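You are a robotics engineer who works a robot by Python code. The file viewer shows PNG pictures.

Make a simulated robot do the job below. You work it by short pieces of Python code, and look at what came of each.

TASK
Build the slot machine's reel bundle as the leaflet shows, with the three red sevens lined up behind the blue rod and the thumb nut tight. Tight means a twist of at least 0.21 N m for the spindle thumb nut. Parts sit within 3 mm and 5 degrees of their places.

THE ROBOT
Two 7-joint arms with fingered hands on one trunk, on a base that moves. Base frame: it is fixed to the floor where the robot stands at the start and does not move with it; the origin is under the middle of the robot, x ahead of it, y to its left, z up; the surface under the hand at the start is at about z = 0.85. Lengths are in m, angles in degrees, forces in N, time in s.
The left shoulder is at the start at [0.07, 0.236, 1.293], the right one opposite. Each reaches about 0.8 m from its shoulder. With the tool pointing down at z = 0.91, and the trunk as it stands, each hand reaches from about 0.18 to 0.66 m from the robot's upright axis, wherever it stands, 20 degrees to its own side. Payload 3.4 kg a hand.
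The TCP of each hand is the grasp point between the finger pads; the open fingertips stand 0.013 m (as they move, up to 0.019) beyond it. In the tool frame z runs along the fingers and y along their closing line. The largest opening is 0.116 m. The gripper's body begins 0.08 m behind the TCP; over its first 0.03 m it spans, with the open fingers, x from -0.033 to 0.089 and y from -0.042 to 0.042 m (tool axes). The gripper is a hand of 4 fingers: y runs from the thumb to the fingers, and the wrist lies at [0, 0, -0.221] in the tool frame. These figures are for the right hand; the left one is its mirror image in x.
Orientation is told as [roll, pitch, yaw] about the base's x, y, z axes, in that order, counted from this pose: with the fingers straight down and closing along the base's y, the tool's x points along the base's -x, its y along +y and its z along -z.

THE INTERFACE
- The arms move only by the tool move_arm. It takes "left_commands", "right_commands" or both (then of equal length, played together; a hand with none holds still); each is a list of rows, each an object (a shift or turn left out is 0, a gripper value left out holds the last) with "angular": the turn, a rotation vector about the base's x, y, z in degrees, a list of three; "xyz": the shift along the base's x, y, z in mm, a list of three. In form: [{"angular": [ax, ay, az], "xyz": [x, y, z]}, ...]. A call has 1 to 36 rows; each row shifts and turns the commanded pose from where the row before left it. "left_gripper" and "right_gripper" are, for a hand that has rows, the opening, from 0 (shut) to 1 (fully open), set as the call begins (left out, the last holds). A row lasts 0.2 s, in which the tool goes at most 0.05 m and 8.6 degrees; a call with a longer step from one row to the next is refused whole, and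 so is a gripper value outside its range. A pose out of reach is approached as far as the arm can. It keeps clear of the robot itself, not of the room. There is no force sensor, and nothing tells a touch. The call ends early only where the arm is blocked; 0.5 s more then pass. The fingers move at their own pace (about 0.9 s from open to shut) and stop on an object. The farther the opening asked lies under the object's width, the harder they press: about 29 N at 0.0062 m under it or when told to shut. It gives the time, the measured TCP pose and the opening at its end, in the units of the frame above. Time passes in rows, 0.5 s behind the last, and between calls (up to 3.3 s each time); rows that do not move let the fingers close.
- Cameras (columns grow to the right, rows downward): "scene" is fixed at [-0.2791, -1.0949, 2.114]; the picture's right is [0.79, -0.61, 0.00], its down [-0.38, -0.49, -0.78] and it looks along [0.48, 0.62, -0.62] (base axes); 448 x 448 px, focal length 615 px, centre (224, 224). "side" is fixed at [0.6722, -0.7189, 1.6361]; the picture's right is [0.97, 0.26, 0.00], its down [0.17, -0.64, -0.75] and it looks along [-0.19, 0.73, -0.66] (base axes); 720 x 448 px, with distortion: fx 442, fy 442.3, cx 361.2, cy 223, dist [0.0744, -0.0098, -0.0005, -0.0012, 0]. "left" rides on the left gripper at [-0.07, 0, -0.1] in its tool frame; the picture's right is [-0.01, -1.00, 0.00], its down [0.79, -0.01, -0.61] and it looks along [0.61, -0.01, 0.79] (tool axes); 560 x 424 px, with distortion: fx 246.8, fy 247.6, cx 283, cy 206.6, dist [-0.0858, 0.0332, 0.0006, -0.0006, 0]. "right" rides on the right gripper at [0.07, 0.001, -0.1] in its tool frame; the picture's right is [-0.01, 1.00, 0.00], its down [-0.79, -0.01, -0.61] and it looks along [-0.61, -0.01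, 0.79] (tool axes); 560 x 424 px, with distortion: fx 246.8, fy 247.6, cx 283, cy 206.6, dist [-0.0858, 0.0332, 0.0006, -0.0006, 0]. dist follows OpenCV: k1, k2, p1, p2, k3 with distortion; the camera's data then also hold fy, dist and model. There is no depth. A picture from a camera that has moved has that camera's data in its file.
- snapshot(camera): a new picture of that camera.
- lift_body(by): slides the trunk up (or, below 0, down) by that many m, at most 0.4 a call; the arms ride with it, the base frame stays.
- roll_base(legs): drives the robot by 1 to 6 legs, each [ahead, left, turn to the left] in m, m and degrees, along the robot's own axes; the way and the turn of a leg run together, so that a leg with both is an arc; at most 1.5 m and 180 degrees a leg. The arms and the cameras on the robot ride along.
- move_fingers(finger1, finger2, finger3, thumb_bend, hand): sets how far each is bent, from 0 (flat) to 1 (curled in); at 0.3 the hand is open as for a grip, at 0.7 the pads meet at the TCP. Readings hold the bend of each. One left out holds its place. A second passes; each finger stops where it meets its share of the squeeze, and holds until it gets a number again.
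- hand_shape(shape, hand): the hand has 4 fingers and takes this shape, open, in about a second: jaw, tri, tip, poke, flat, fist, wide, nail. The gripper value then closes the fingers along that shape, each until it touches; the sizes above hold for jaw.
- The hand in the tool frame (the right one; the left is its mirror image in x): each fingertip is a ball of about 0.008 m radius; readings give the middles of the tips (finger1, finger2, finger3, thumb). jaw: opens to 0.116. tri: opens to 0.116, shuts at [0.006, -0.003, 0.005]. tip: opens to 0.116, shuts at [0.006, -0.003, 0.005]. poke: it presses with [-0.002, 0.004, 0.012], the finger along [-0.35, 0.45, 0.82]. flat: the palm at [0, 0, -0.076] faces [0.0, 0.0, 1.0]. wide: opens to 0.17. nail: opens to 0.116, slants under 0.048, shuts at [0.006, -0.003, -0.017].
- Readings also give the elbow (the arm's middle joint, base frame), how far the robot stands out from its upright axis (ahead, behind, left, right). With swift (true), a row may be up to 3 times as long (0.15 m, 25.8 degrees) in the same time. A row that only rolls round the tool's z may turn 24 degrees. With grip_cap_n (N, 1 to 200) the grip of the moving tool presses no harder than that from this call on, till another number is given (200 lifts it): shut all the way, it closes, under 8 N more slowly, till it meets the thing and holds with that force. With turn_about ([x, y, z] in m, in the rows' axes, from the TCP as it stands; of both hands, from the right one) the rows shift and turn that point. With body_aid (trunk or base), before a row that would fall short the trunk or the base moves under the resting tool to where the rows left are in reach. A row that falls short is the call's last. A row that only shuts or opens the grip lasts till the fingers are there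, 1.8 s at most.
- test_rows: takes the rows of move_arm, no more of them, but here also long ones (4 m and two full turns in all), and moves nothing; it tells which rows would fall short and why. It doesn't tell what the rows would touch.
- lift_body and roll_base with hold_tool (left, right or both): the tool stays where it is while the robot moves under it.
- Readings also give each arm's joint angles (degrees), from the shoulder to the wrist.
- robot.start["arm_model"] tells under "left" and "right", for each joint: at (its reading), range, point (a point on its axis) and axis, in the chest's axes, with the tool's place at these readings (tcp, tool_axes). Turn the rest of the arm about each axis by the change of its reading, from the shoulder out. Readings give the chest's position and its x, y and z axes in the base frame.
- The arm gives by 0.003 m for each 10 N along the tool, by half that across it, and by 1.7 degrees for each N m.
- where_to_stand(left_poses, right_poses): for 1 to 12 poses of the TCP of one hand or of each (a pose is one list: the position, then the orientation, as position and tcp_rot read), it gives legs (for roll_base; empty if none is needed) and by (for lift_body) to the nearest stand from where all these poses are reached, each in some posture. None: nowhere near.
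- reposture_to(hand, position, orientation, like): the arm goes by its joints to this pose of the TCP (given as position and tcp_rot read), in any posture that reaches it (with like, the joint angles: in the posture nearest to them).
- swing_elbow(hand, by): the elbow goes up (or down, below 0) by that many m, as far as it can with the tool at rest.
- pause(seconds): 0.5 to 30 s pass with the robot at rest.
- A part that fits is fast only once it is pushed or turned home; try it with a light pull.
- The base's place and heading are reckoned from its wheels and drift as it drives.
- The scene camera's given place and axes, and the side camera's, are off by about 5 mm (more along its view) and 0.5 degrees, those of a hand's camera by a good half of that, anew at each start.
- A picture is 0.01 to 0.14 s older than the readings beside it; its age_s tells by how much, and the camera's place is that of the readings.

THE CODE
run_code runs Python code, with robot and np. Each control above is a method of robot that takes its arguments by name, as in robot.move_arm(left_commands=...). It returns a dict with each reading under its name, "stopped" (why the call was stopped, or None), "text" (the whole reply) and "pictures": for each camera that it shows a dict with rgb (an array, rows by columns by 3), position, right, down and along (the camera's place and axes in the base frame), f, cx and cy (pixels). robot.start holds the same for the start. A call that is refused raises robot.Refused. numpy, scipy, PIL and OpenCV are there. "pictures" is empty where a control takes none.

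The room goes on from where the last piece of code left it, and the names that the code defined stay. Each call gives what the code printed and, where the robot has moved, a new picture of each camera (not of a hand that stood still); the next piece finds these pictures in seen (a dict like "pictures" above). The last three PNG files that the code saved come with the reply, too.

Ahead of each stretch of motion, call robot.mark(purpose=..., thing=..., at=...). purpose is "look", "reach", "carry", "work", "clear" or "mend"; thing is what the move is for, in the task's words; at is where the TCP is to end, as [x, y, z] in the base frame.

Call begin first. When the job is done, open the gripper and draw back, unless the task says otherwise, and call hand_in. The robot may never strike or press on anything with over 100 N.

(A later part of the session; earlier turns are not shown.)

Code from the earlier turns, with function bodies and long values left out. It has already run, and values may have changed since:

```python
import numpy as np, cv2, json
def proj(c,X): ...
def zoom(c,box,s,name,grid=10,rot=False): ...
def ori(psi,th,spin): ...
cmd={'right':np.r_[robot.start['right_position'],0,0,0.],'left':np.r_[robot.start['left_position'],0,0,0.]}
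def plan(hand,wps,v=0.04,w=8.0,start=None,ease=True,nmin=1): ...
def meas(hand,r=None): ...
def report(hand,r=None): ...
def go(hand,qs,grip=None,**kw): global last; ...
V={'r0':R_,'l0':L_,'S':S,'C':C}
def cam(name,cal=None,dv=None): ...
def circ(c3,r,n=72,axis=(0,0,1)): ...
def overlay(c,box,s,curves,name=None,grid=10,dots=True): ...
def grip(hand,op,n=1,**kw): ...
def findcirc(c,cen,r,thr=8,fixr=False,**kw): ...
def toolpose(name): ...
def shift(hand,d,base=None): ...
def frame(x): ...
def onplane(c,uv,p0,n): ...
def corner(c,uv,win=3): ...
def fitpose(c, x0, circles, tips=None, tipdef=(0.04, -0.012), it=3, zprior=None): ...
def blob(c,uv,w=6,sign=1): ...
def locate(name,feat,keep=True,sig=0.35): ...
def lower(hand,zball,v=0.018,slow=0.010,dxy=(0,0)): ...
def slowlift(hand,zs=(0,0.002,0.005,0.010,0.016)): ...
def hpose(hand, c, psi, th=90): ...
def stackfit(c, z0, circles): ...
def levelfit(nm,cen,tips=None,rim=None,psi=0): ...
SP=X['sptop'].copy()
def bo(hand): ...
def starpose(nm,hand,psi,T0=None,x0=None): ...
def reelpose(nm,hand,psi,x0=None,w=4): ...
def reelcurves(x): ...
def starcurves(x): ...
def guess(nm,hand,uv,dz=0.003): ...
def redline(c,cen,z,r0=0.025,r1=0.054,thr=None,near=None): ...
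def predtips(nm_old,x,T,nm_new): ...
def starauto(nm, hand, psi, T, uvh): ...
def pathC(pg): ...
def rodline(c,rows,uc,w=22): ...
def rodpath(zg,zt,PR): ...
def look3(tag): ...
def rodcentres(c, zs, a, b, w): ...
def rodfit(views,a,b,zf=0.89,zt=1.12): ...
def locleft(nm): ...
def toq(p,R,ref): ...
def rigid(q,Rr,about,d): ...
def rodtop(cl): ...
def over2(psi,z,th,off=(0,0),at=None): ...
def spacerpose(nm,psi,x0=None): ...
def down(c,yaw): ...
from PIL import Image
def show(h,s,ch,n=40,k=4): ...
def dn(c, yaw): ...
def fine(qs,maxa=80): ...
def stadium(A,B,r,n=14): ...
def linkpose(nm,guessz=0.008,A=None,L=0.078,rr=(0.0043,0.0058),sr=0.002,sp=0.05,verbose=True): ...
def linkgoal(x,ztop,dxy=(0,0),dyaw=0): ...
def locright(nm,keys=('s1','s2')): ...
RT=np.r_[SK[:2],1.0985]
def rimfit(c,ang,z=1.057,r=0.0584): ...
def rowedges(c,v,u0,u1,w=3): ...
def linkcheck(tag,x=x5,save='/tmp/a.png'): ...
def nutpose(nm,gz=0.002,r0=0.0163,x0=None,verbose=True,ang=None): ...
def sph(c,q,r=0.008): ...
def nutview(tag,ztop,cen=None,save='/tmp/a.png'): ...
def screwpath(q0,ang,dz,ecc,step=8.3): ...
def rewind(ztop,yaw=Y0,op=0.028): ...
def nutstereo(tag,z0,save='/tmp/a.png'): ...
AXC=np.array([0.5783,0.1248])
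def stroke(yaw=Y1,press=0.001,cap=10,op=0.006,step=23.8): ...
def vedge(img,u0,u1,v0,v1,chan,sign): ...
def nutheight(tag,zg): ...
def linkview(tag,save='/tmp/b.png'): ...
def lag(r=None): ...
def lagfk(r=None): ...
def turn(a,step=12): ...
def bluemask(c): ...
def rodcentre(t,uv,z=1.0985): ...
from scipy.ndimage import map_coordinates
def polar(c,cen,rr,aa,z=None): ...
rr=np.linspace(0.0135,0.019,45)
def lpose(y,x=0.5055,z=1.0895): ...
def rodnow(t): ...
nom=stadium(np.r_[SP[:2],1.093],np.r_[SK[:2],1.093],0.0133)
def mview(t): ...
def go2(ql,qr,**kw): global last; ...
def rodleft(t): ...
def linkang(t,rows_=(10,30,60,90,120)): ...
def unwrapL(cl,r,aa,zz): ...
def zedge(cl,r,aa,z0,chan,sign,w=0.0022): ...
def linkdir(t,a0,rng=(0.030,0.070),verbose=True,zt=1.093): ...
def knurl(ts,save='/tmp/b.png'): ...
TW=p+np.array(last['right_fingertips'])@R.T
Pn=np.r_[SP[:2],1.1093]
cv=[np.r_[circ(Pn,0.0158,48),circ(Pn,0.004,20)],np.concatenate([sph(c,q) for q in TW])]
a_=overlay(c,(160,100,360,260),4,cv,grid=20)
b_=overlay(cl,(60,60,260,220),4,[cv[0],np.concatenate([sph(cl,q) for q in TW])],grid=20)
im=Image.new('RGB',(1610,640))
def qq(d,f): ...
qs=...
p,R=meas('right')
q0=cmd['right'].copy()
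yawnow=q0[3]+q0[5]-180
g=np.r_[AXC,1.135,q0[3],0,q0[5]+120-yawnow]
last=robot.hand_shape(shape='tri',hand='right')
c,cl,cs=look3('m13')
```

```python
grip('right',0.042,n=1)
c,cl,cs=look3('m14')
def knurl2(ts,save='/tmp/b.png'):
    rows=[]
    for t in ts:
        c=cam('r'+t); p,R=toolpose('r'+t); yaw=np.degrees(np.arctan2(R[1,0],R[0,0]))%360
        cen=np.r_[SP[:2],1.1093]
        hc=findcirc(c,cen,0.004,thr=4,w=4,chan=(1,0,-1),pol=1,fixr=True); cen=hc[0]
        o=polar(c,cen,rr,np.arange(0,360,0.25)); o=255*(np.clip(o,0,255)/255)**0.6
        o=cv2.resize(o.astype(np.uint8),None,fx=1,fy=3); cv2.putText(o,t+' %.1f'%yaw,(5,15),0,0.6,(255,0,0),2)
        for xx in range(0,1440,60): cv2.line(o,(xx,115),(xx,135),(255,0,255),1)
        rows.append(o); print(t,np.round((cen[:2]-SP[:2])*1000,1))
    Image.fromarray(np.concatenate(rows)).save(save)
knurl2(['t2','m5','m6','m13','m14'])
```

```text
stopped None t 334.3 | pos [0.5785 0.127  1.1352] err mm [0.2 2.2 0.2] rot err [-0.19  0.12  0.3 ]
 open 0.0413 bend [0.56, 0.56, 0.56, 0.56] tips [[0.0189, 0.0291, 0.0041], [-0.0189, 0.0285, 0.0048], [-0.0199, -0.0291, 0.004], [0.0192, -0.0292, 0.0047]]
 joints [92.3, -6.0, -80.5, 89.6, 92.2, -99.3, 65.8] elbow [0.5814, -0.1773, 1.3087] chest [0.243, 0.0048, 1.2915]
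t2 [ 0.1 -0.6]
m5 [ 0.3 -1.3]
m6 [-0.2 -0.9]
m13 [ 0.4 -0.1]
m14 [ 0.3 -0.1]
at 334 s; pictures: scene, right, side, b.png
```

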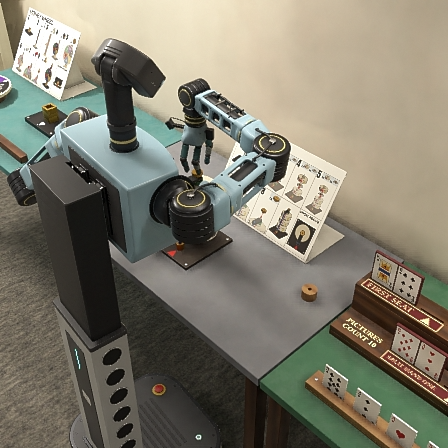

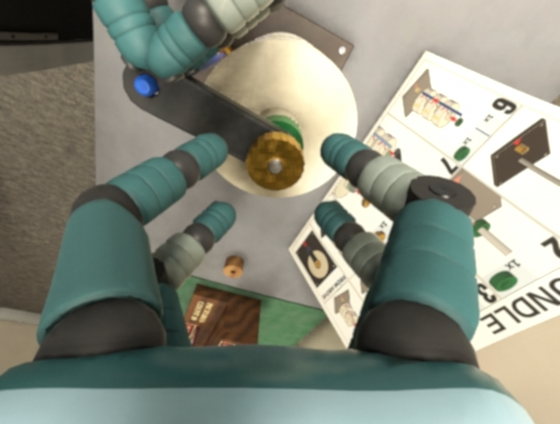

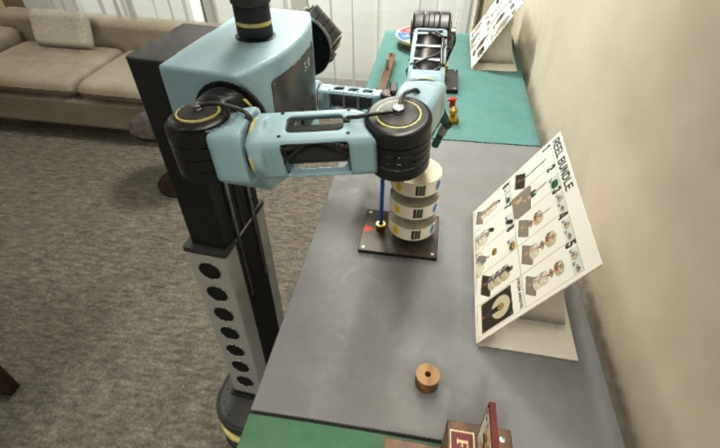

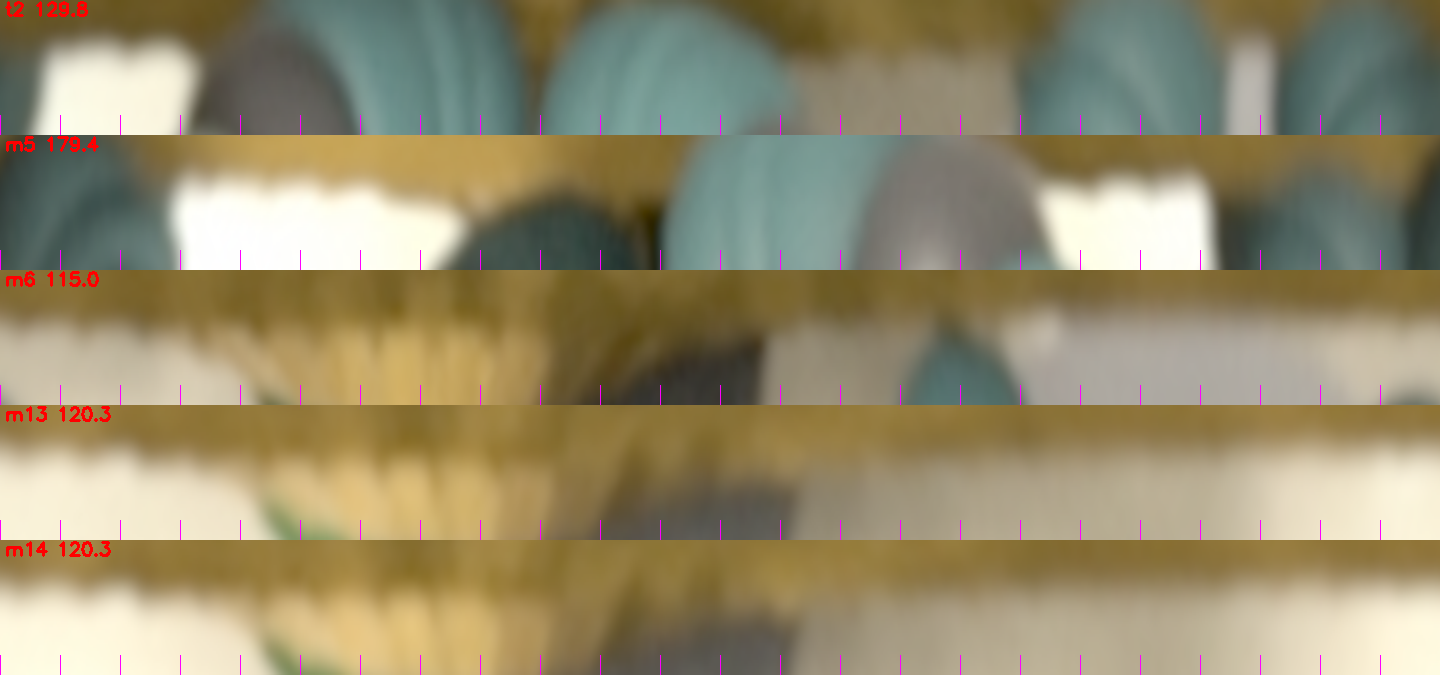

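```python
E2=np.array([0.019,0,0])
def pinchpose(yaw,z): return np.r_[np.r_[AXC,z]-ori(yaw,0,180)@E2,yaw,0,180]
g=pinchpose(155,1.1090)
qs=np.r_[plan('right',[pinchpose(155,1.128)],v=0.012,w=8.3),[pinchpose(155,z) for z in (1.121,1.114,1.1105,1.109)]]
robot.mark(purpose='mend',thing='thumb nut',at=[float(v) for v in g[:3]])
go('right',qs,grip=0.046/0.116); print('LAG',lag(),lagfk())
c,cl,cs=look3('m15'); p,R=toolpose('rm15')
hc=findcirc(c,np.r_[SP[:2],1.1093],0.004,thr=4,w=4,chan=(1,0,-1),pol=1,fixr=True); print('nut in tool',(hc[0]-p)@R)
```

```text
stopped None t 336.9 | pos [0.5946 0.1165 1.1093] err mm [-0.9 -0.3  0.3] rot err [ 0.09 -0.04  0.1 ]
 open 0.0454 bend [0.55, 0.55, 0.54, 0.54] tips [[0.0187, 0.0301, 0.0039], [-0.0182, 0.0298, 0.0058], [-0.0191, -0.0306, 0.0047], [0.0192, -0.0312, 0.0049]]
 joints [89.7, -3.6, -83.0, 89.7, 89.6, -96.8, 28.3] elbow [0.5816, -0.1917, 1.2937] chest [0.2423, 0.0038, 1.2911]
LAG 0.09999997461521413 -0.04590175288085177
nut in tool [ 0.0189  0.0009 -0.0005]
at 337 s; pictures: scene, right, side
```

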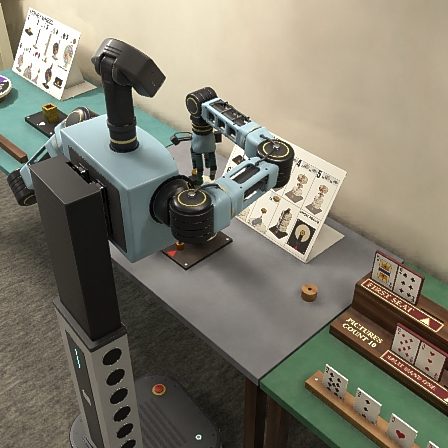

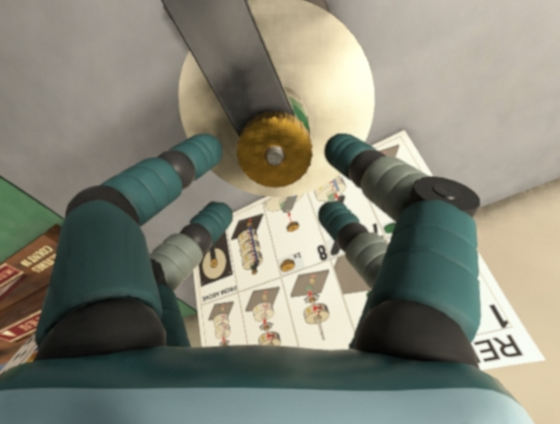

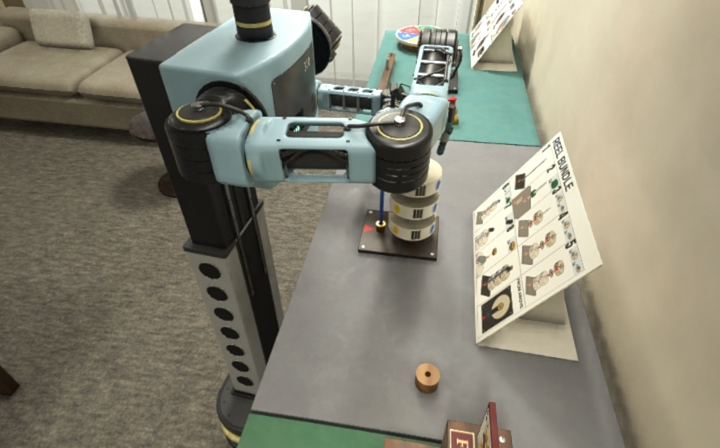

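```python
grip('right',0.021,n=2); print('LAG',lag(),lagfk())
c,cl,cs=look3('m16')
def pturn(a,step=5,ecc=E2):
    go('right',screwpath(cmd['right'],a,0,ecc,step=step)); print('LAG',cmd['right'][3],round(lag(),2),round(lagfk(),2))
p,R=meas('right')
if np.linalg.norm(p-cmd['right'][:3])<0.004:
    pturn(12,step=4); c,cl,cs=look3('m17')
    im=Image.new('RGB',(1400,700))
    for i,n in enumerate(['rm16','rm17']): im.paste(Image.fromarray(zoom(cam(n),(205,85,345,225),5,None,grid=20)),(700*i,0))
    im.save('/tmp/a.png'); knurl2(['m14','m15','m16','m17'])
```

```text
stopped None t 338.4 | pos [0.5955 0.1168 1.1077] err mm [-0.   0.  -1.3] rot err [ 0.09 -0.04  0.1 ]
 open 0.024 bend [0.61, 0.73, 0.72, 0.6] tips [[0.0186, 0.0218, 0.0039], [-0.0193, 0.005, -0.0017], [-0.0195, -0.0057, -0.0004], [0.0193, -0.0204, 0.0043]]
 joints [89.7, -3.5, -83.1, 89.8, 89.5, -96.7, 28.2] elbow [0.5816, -0.1917, 1.2937] chest [0.2424, 0.0037, 1.2911]
LAG 0.09999997461521413 0.04218033321572274
stopped None t 339.4 | pos [0.5966 0.1222 1.107 ] err mm [-0.2  1.7 -2. ] rot err [ 0.   0.  -0.8]
 open 0.0239 bend [0.61, 0.72, 0.72, 0.6] tips [[0.0186, 0.0218, 0.0039], [-0.0193, 0.0063, 0.0003], [-0.0191, -0.0053, 0.0009], [0.0193, -0.0204, 0.0043]]
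 joints [89.6, -4.5, -82.9, 88.6, 89.3, -97.0, 16.9] elbow [0.5814, -0.1856, 1.2942] chest [0.2427, 0.0038, 1.2911]
LAG 167.0 -0.8 -0.88
m14 [ 0.3 -0.1]
m15 [ 0.2 -0.6]
m16 [ 0.1 -0. ]
m17 [0.3 0.8]
at 339 s; pictures: scene, right, side, a.png, b.png
```

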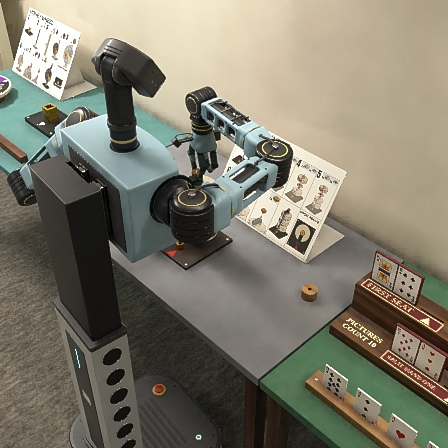

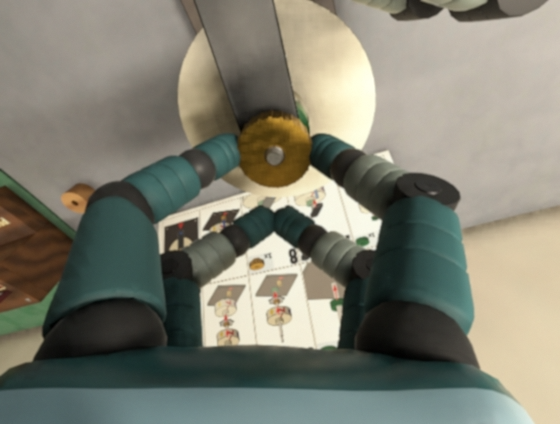

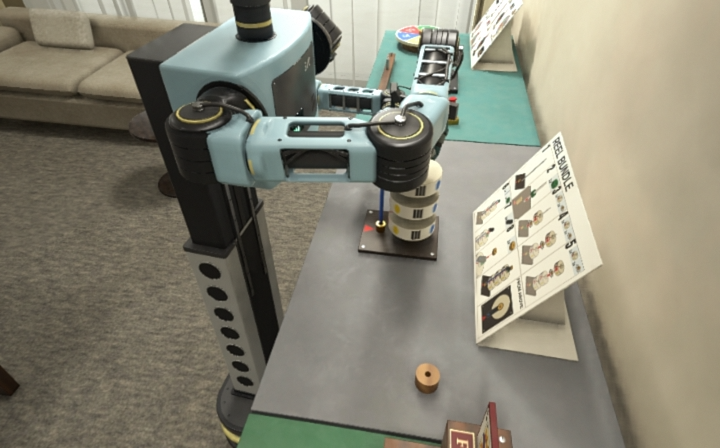

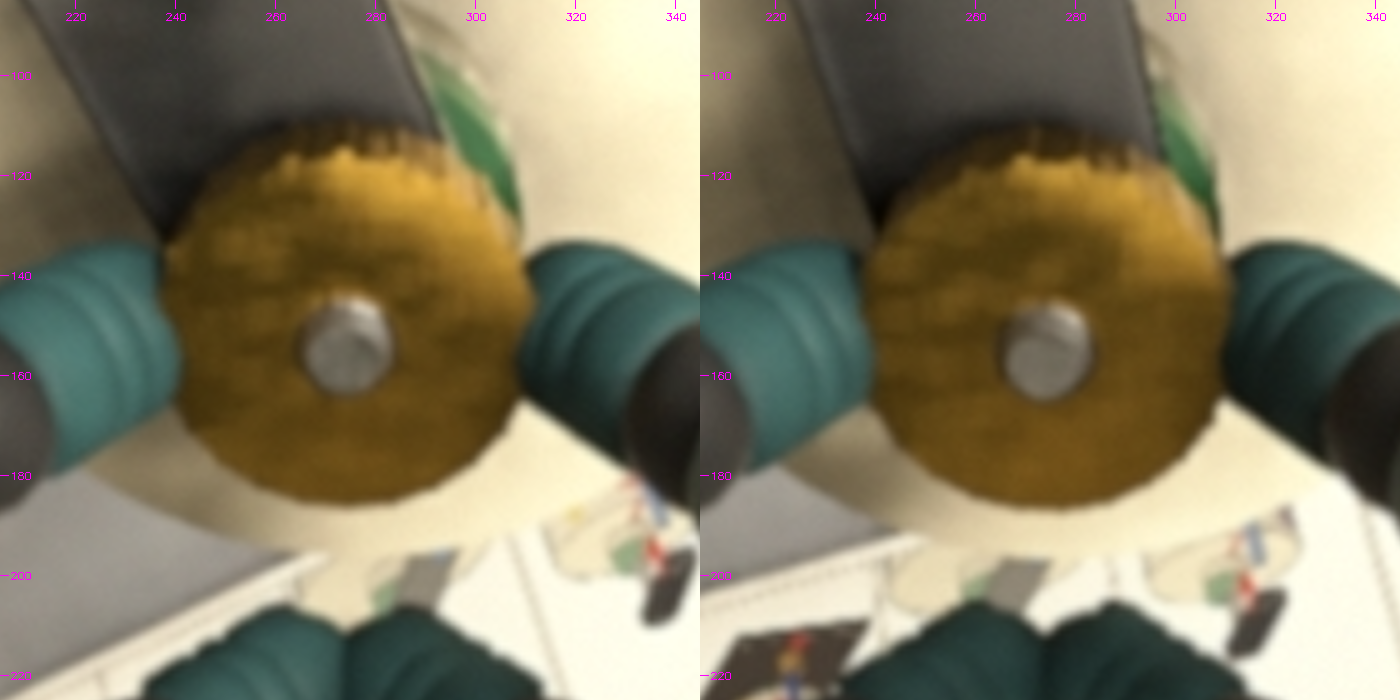

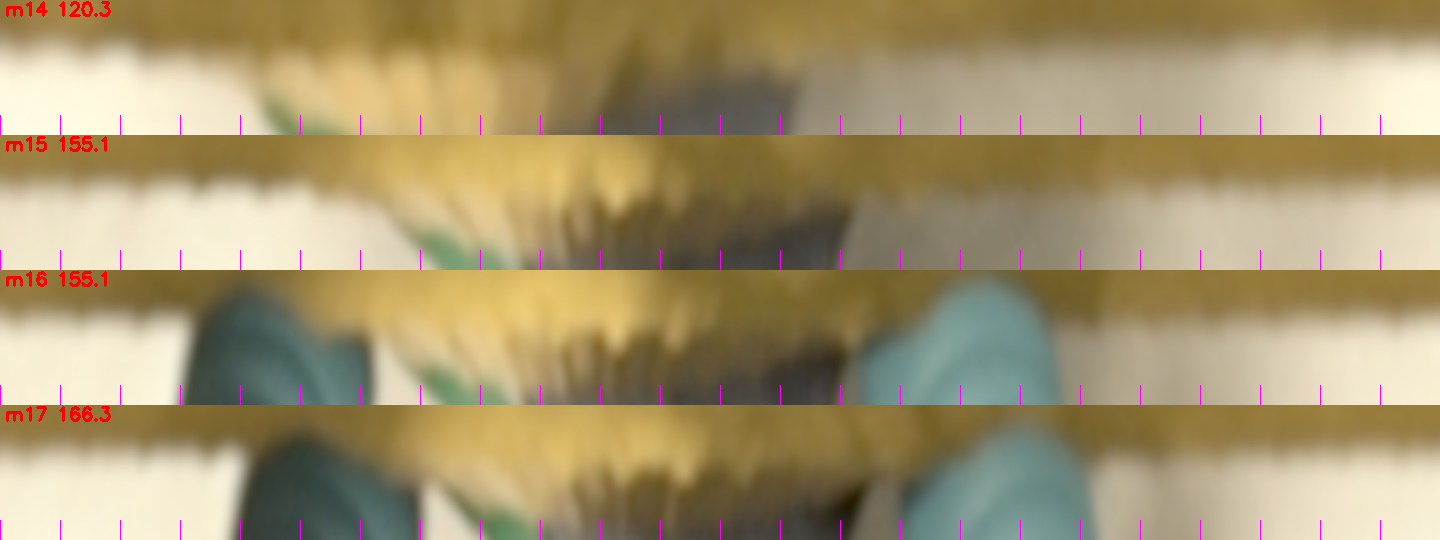

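```python
pturn(16,step=8); c,cl,cs=look3('m18'); report('left')
knurl2(['m16','m17','m18'])
for t in ('m16','m17','m18'): linkdir(t,179,rng=(0.022,0.076))
```

```text
stopped None t 340.4 | pos [0.5947 0.1254 1.1078] err mm [-2.6 -0.4 -1.2] rot err [-0.21  0.19 -0.1 ]
 open 0.0241 bend [0.61, 0.72, 0.72, 0.61] tips [[0.0186, 0.0218, 0.0039], [-0.0193, 0.0063, 0.0003], [-0.0191, -0.0053, 0.0009], [0.0193, -0.0204, 0.0043]]
 joints [89.4, -5.8, -82.8, 87.0, 89.1, -97.3, 0.0] elbow [0.5809, -0.1788, 1.2902] chest [0.242, 0.0042, 1.2919]
LAG 183.0 -0.1 -0.29
stopped None t 340.4 | pos [0.5085 0.1546 1.1083] err mm [-0.9  2.1 -0.2] rot err [0.05 0.36 0.28]
 open 0.0002 bend [0.71, 0.72, 0.72, 0.7] tips [[-0.0194, 0.007, 0.0041], [0.0184, 0.0037, 0.0043], [0.0187, -0.0051, 0.0029], [-0.0188, -0.0025, 0.0035]]
 joints [-43.8, 26.8, 21.3, 131.5, 129.1, -76.4, 0.9] elbow [0.1654, 0.3708, 1.1001] chest [0.242, 0.0042, 1.2919]
m16 [ 0.1 -0. ]
m17 [0.3 0.8]
m18 [ 1.5 -0.8]
m16 179 [(1.0, 178.86, 14.93, 20.0), (-1.0, 178.67, 12.64, 14.0)]
m17 179 [(1.0, 179.16, 14.78, 18.0), (-1.0, 179.67, 13.04, 15.0)]
m18 179 [(1.0, 179.22, 16.22, 11.0), (-1.0, 179.55, 11.81, 16.0)]
at 340 s; pictures: scene, right, side, b.png
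```

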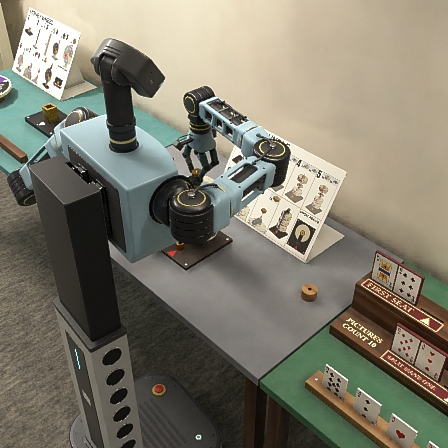

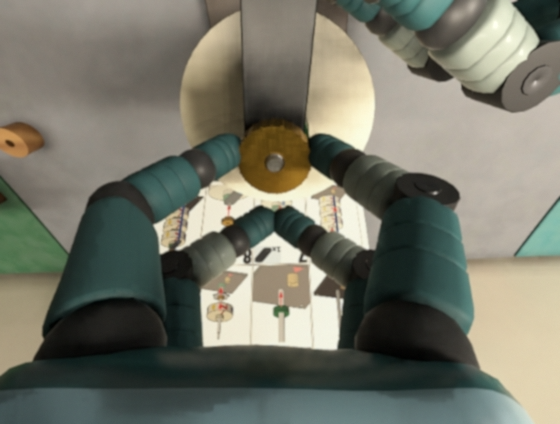

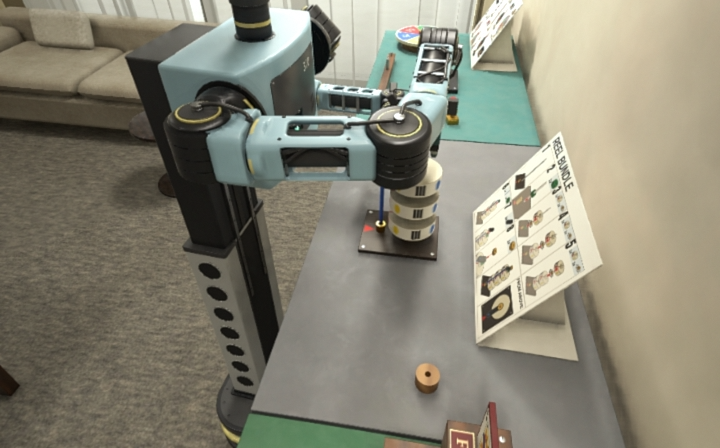

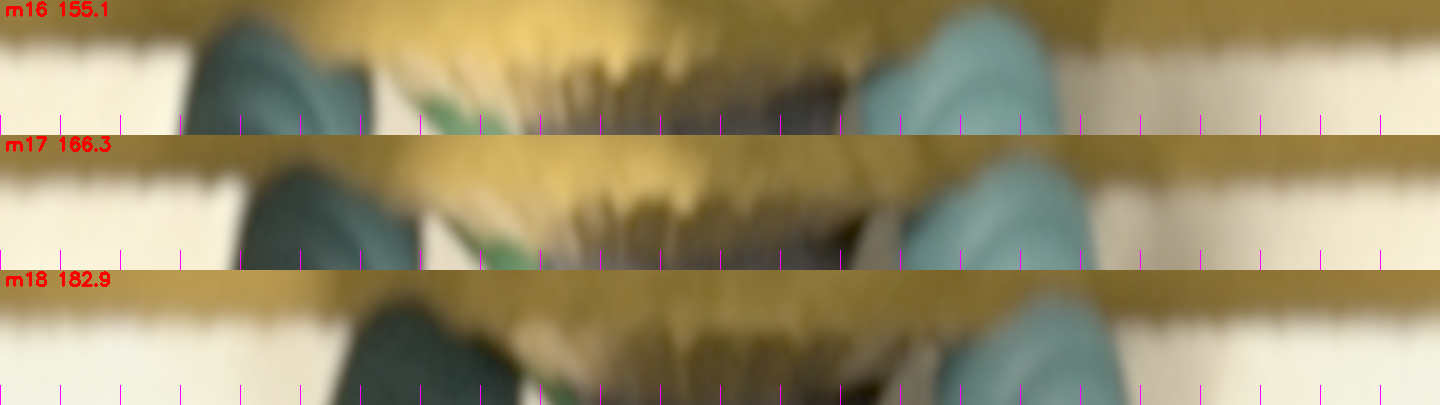

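```python
robot.mark(purpose='mend',thing='tie strap',at=[float(v) for v in shift('left',[0,-0.009,0])[:3]])
go('left',np.array([cmd['left']]+[shift('left',[0,-y,0]) for y in (0.0015,0.003)])); report('right'); print('LAG',lag(),lagfk())
c,cl,cs=look3('m19'); linkdir('m19',181,rng=(0.022,0.076))
a_=overlay(c,(170,0,380,200),4,[nom],grid=20); b_=overlay(cl,(150,100,420,370),3,[nom,nom-[0,0,0.008],circ(RT,0.005,24)],grid=20)
im=Image.new('RGB',(1660,810)); im.paste(Image.fromarray(a_),(0,0)); im.paste(Image.fromarray(b_),(850,0)); im.save('/tmp/a.png')
```

```text
stopped None t 341.3 | pos [0.5071 0.154  1.1079] err mm [-2.3  4.5 -0.6] rot err [0.24 0.4  0.28]
 open 0.0002 bend [0.71, 0.72, 0.72, 0.7] tips [[-0.0194, 0.007, 0.0041], [0.0184, 0.0037, 0.0043], [0.0192, -0.0044, 0.0044], [-0.0188, -0.0025, 0.0035]]
 joints [-43.9, 26.8, 21.1, 131.9, 128.7, -76.1, 1.0] elbow [0.1654, 0.3708, 1.1001] chest [0.2412, 0.0051, 1.2912]
stopped None t 341.3 | pos [0.595  0.1259 1.1079] err mm [-2.3  0.1 -1.1] rot err [-0.31  0.18  0.1 ]
 open 0.0243 bend [0.61, 0.72, 0.72, 0.61] tips [[0.0186, 0.0218, 0.0039], [-0.0195, 0.0063, -0.0013], [-0.0188, -0.0066, 0.0006], [0.02, -0.0205, 0.0039]]
 joints [89.4, -5.7, -82.8, 87.1, 89.2, -97.4, -0.2] elbow [0.5821, -0.1787, 1.2895] chest [0.2412, 0.0051, 1.2912]
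LAG 0.10052326877409178 -0.07708968890878727
m19 181 [(1.0, 179.43, 14.94, 13.0), (-1.0, 179.64, 13.14, 16.0)]
at 341 s; pictures: scene, side, a.png
```

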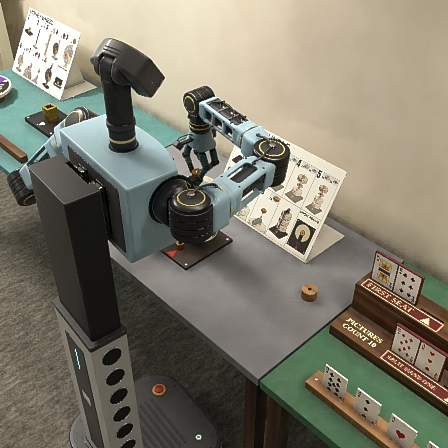

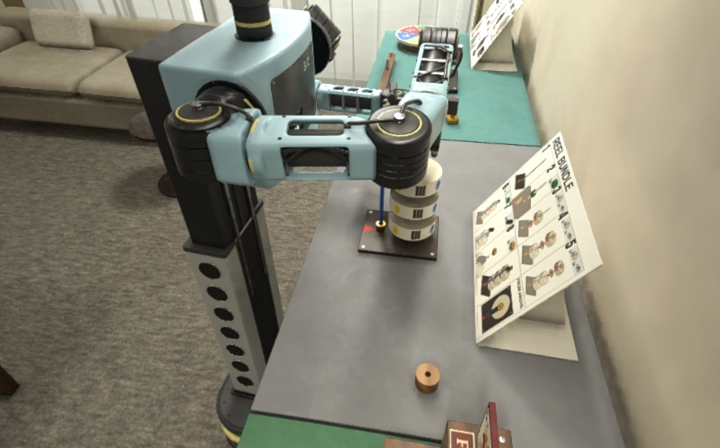

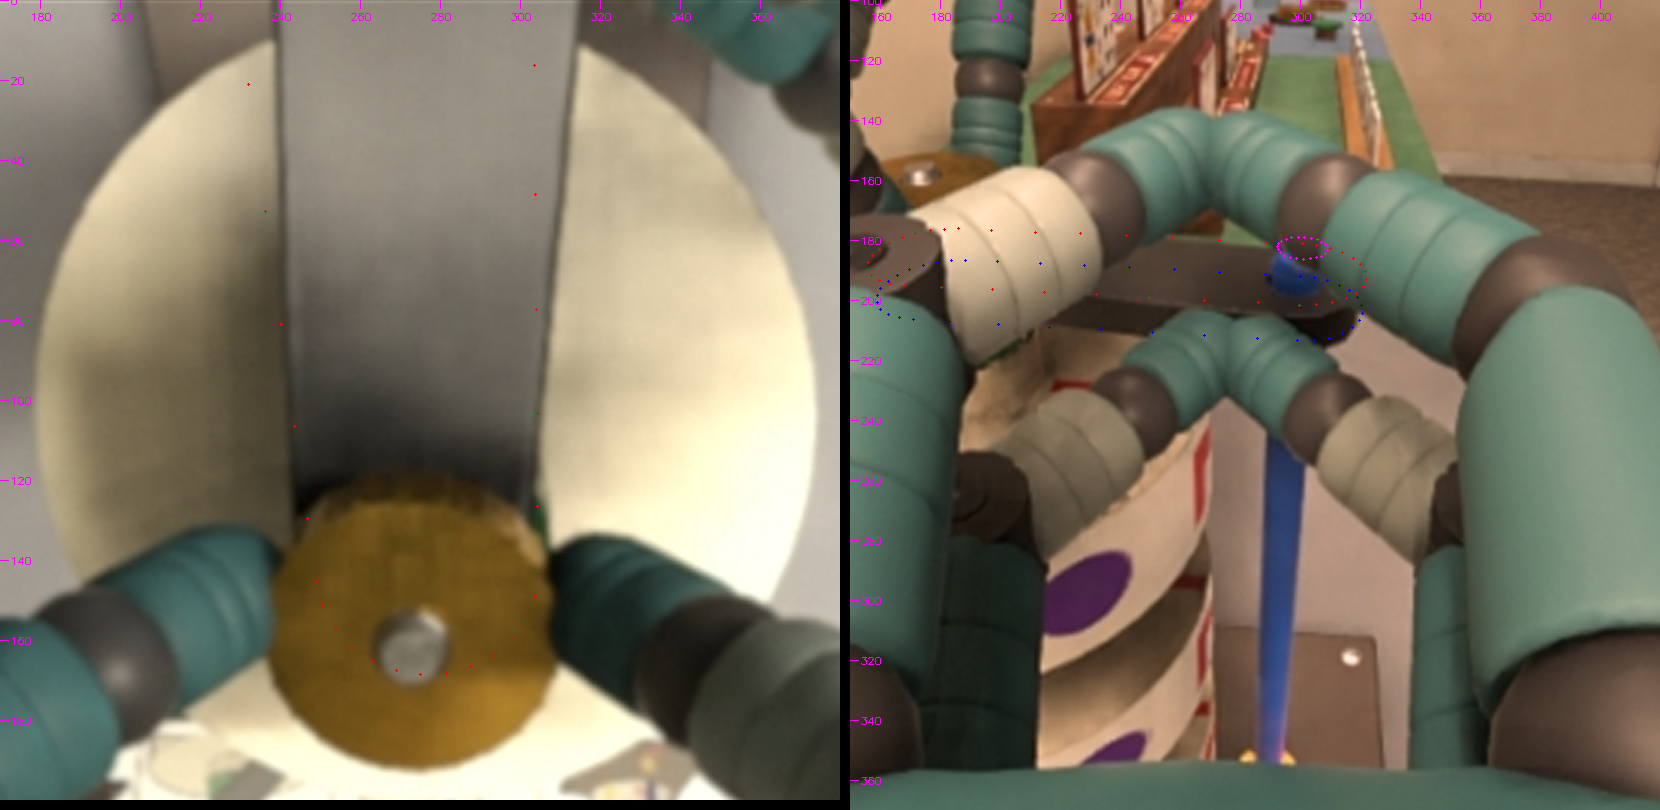

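```python
from scipy.ndimage import gaussian_filter
def topview(t,zt=1.1093,N=200,half=0.0175):
    c=cam('r'+t); cen=np.r_[SP[:2],zt]
    cen=findcirc(c,cen,0.004,thr=4,w=5,chan=(1,0,-1),pol=1,fixr=True)[0]
    xs=np.linspace(-half,half,N); Xg,Yg=np.meshgrid(xs,-xs); q=proj(c,np.c_[cen[0]+Xg.ravel(),cen[1]+Yg.ravel(),np.full(N*N,zt)])
    o=np.stack([map_coordinates(c['rgb'][:,:,k].astype(float),[q[:,1],q[:,0]],order=3) for k in range(3)],-1).reshape(N,N,3)
    g=np.log(o[:,:,0]+o[:,:,1]+10); m=((np.hypot(Xg,Yg)<0.0148)&(np.hypot(Xg,Yg)>0.0052)&(o[:,:,0]>o[:,:,1]+8)).astype(float)
    hp=(g-gaussian_filter(g*m,9)/np.maximum(gaussian_filter(m,9),1e-3))*m
    return o,hp
ts=['n14','t0','t1','t2','m5','m6','m14','m15','m16','m17','m18','m19']
im=Image.new('RGB',(6*280,4*280))
for i,t in enumerate(ts):
    o,hp=topview(t,N=280); a_=np.clip(255*(np.clip(o,0,255)/255)**0.6,0,255).astype(np.uint8).copy(); cv2.putText(a_,t,(5,20),0,0.7,(255,0,0),2)
    im.paste(Image.fromarray(a_),(280*(i%6),560*(i//6))); im.paste(Image.fromarray(np.clip(128+hp*1500,0,255).astype(np.uint8)),(280*(i%6),560*(i//6)+280))
im.save('/tmp/a.png')
```

```text
at 341 s; pictures: a.png
```

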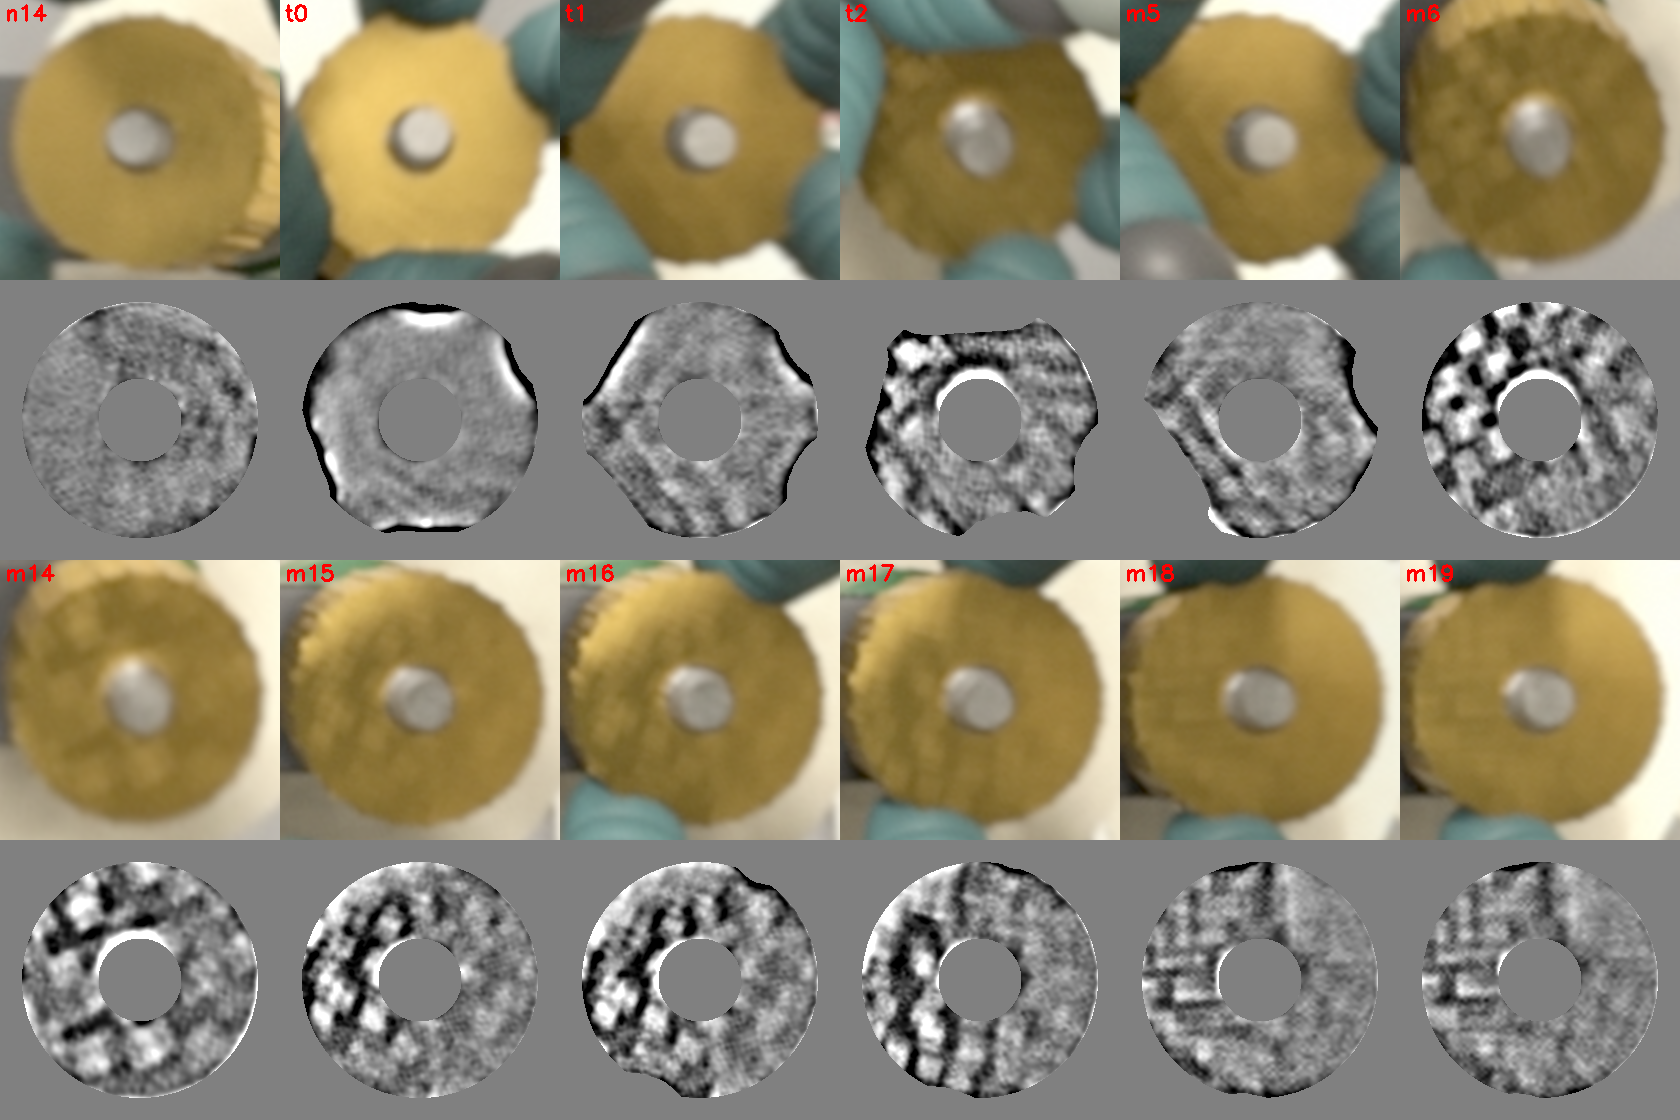

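```python
robot.mark(purpose='mend',thing='thumb nut',at=[float(v) for v in cmd['right'][:3]])
qs=screwpath(cmd['right'],8,0,E2,step=4); qs[:,0]+=np.linspace(0,0.001,len(qs))
go('right',qs); print('LAG',lag(),lagfk()); report('left')
c,cl,cs=look3('m20'); linkdir('m20',181,rng=(0.022,0.076))
def phase(t,zt=1.1093):
    c=cam('r'+t); cen=np.r_[SP[:2],zt]; cen=findcirc(c,cen,0.004,thr=4,w=5,chan=(1,0,-1),pol=1,fixr=True)[0]
    yaw=np.degrees(np.arctan2(*toolpose('r'+t)[1][1::-1,0])); out=[]
    for a0,a1 in ((108,153),(-153,-108),(-30,30)):
        aa=yaw+np.arange(a0,a1,0.25); o=polar(c,cen,np.linspace(0.0157,0.0170,8),aa); g=((o[:,:,0]-o[:,:,2])/(o.sum(2)+30)).mean(0) if a0!=-30 else o[:,:,0].mean(0)
        g=g-np.polyval(np.polyfit(aa-aa.mean(),g,2),aa-aa.mean()); z=(g*np.exp(24j*np.radians(aa))).sum()
        out.append((round(float(np.degrees(np.angle(z))/24%15),1),round(float(abs(z)/np.abs(g).sum()),2)))
    return out
for t in ('m6','m14','m15','m16','m17','m18','m19','m20'): print(t,phase(t))
knurl2(['m16','m17','m18','m19','m20'])
```

```text
stopped None t 342.4 | pos [0.5958 0.1301 1.1073] err mm [-2.2  1.7 -1.7] rot err [-0.08  0.39 -0.2 ]
 open 0.0241 bend [0.62, 0.72, 0.72, 0.6] tips [[0.0186, 0.0218, 0.0039], [-0.0195, 0.0063, -0.0013], [-0.0192, -0.0062, -0.0009], [0.02, -0.0205, 0.0039]]
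 joints [89.2, -6.2, -82.6, 86.0, 89.0, -97.3, -8.5] elbow [0.5808, -0.1765, 1.2926] chest [0.2413, 0.0049, 1.2912]
LAG -0.1999991876858787 -0.39518912032341463
stopped None t 342.4 | pos [0.5071 0.1538 1.1079] err mm [-2.3  4.3 -0.6] rot err [0.24 0.41 0.28]
 open 0.0002 bend [0.71, 0.72, 0.72, 0.7] tips [[-0.0194, 0.007, 0.0041], [0.0184, 0.0037, 0.0043], [0.0192, -0.0044, 0.0044], [-0.0188, -0.0025, 0.0035]]
 joints [-43.9, 26.8, 21.2, 131.9, 128.7, -76.1, 1.1] elbow [0.1654, 0.3708, 1.1001] chest [0.2413, 0.0049, 1.2912]
m20 181 [(1.0, 179.65, 14.45, 11.0), (-1.0, 179.91, 13.53, 15.0)]
m6 [(2.2, 0.19), (5.0, 0.53), (11.3, 0.68)]
m14 [(3.9, 0.53), (5.4, 0.65), (12.7, 0.61)]
m15 [(3.8, 0.65), (4.3, 0.65), (4.0, 0.63)]
m16 [(1.9, 0.48), (4.3, 0.47), (4.1, 0.67)]
m17 [(4.6, 0.66), (4.6, 0.5), (5.7, 0.67)]
m18 [(4.5, 0.51), (5.7, 0.56), (4.8, 0.68)]
m19 [(4.8, 0.4), (6.3, 0.65), (4.3, 0.57)]
m20 [(6.0, 0.63), (7.4, 0.56), (5.2, 0.58)]
m16 [ 0.1 -0. ]
m17 [0.3 0.8]
m18 [ 1.5 -0.8]
m19 [ 1.4 -1.1]
m20 [ 0.7 -0.6]
at 342 s; pictures: scene, right, side, b.png
```

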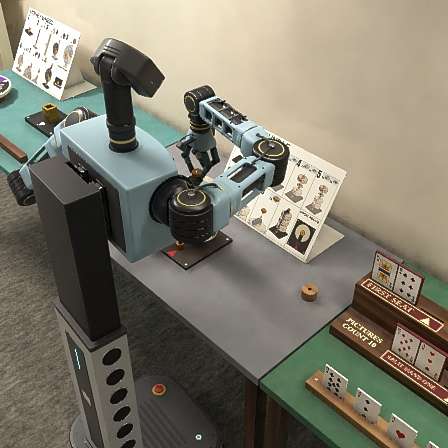

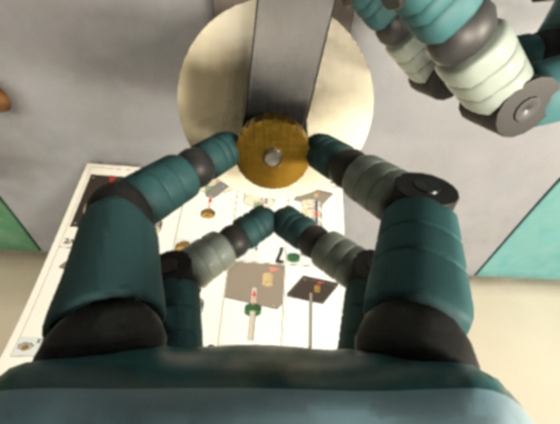

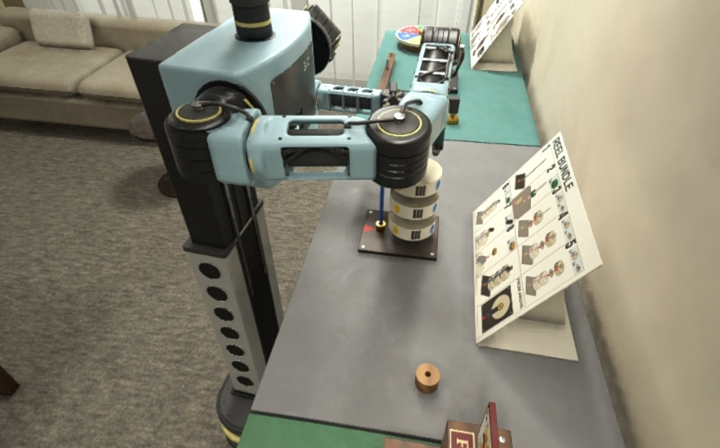

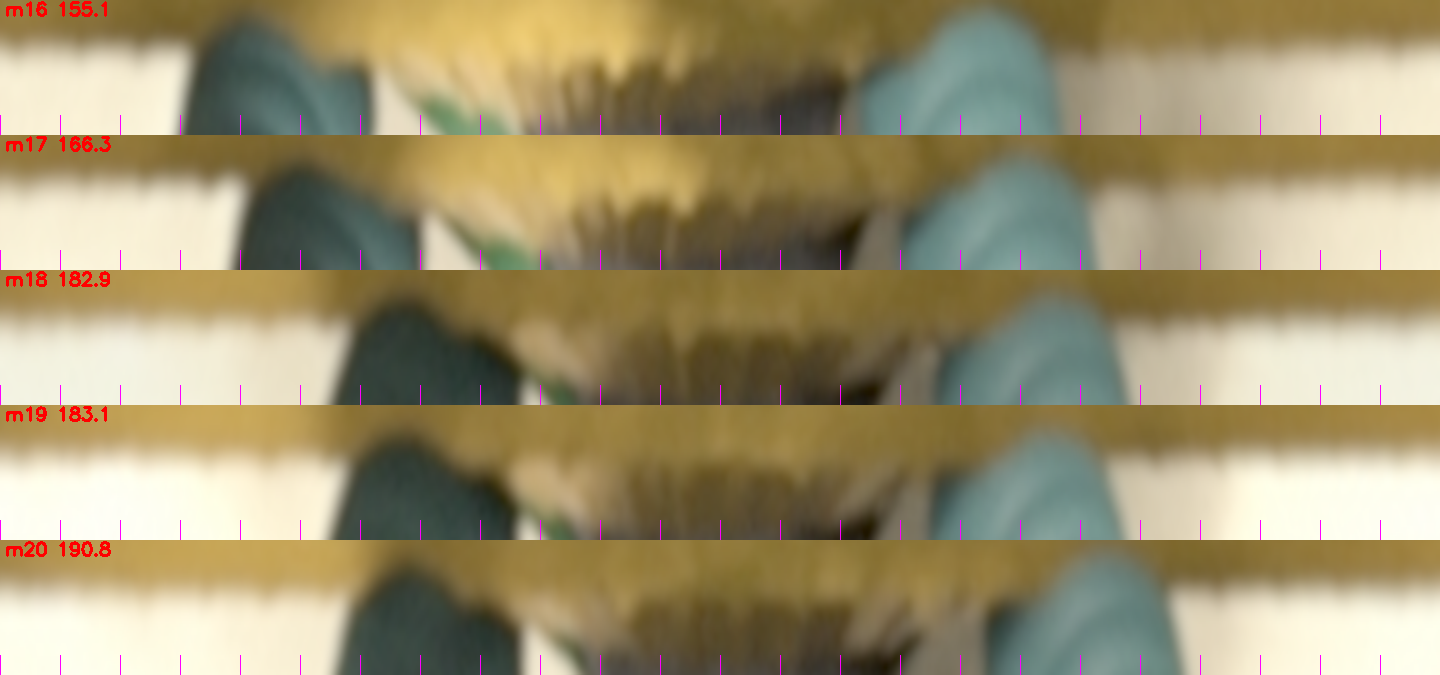

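```python
s=np.array([0,0.33,0.66,1,1,1])
ql=np.array([shift('left',[0.001*t,-0.0045*t,0]) for t in s])
qr=screwpath(cmd['right'],5,0,E2,step=1.0)
robot.mark(purpose='mend',thing='tie strap',at=[float(v) for v in ql[-1][:3]])
go2(ql,qr)
c,cl,cs=look3('m21'); linkdir('m21',182,rng=(0.022,0.076)); print(phase('m21'))
def mv2(t):
    c=cam('r'+t); cl=cam('l'+t)
    a_=overlay(c,(170,0,380,200),4,[nom],grid=20); b_=overlay(cl,(150,100,420,370),3,[nom,nom-[0,0,0.008],circ(RT,0.005,24)],grid=20)
    im=Image.new('RGB',(1660,810)); im.paste(Image.fromarray(a_),(0,0)); im.paste(Image.fromarray(b_),(850,0)); im.save('/tmp/a.png')
mv2('m21')
```

```text
stopped None t 344.0 | pos [0.5085 0.152  1.1084] err mm [-1.9  7.  -0.1] rot err [0.54 0.45 0.48]
 open 0.0002 bend [0.71, 0.72, 0.72, 0.7] tips [[-0.0194, 0.007, 0.0041], [0.0184, 0.0037, 0.0043], [0.0195, -0.005, 0.003], [-0.0188, -0.0025, 0.0035]]
 joints [-43.8, 26.8, 20.6, 132.3, 128.0, -75.5, 1.3] elbow [0.1631, 0.3734, 1.0989] chest [0.2405, 0.0071, 1.2927]
stopped None t 344.0 | pos [0.5956 0.131  1.1092] err mm [-2.   1.   0.2] rot err [-0.22  0.04 -0.2 ]
 open 0.0241 bend [0.62, 0.72, 0.72, 0.6] tips [[0.0195, 0.0194, 0.0042], [-0.0195, 0.0055, -0.0006], [-0.0191, -0.0067, -0.0003], [0.0193, -0.0214, 0.0036]]
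 joints [89.3, -6.3, -82.6, 86.2, 88.8, -97.3, -13.2] elbow [0.5808, -0.1765, 1.2926] chest [0.2405, 0.0071, 1.2927]
LAG -0.19982521322697405 -0.42238907612973514
m21 182 [(1.0, 181.39, 15.19, 10.0), (-1.0, 181.27, 12.89, 16.0)]
[(8.8, 0.46), (7.9, 0.53), (7.5, 0.58)]
at 344 s; pictures: scene, right, side, a.png
```

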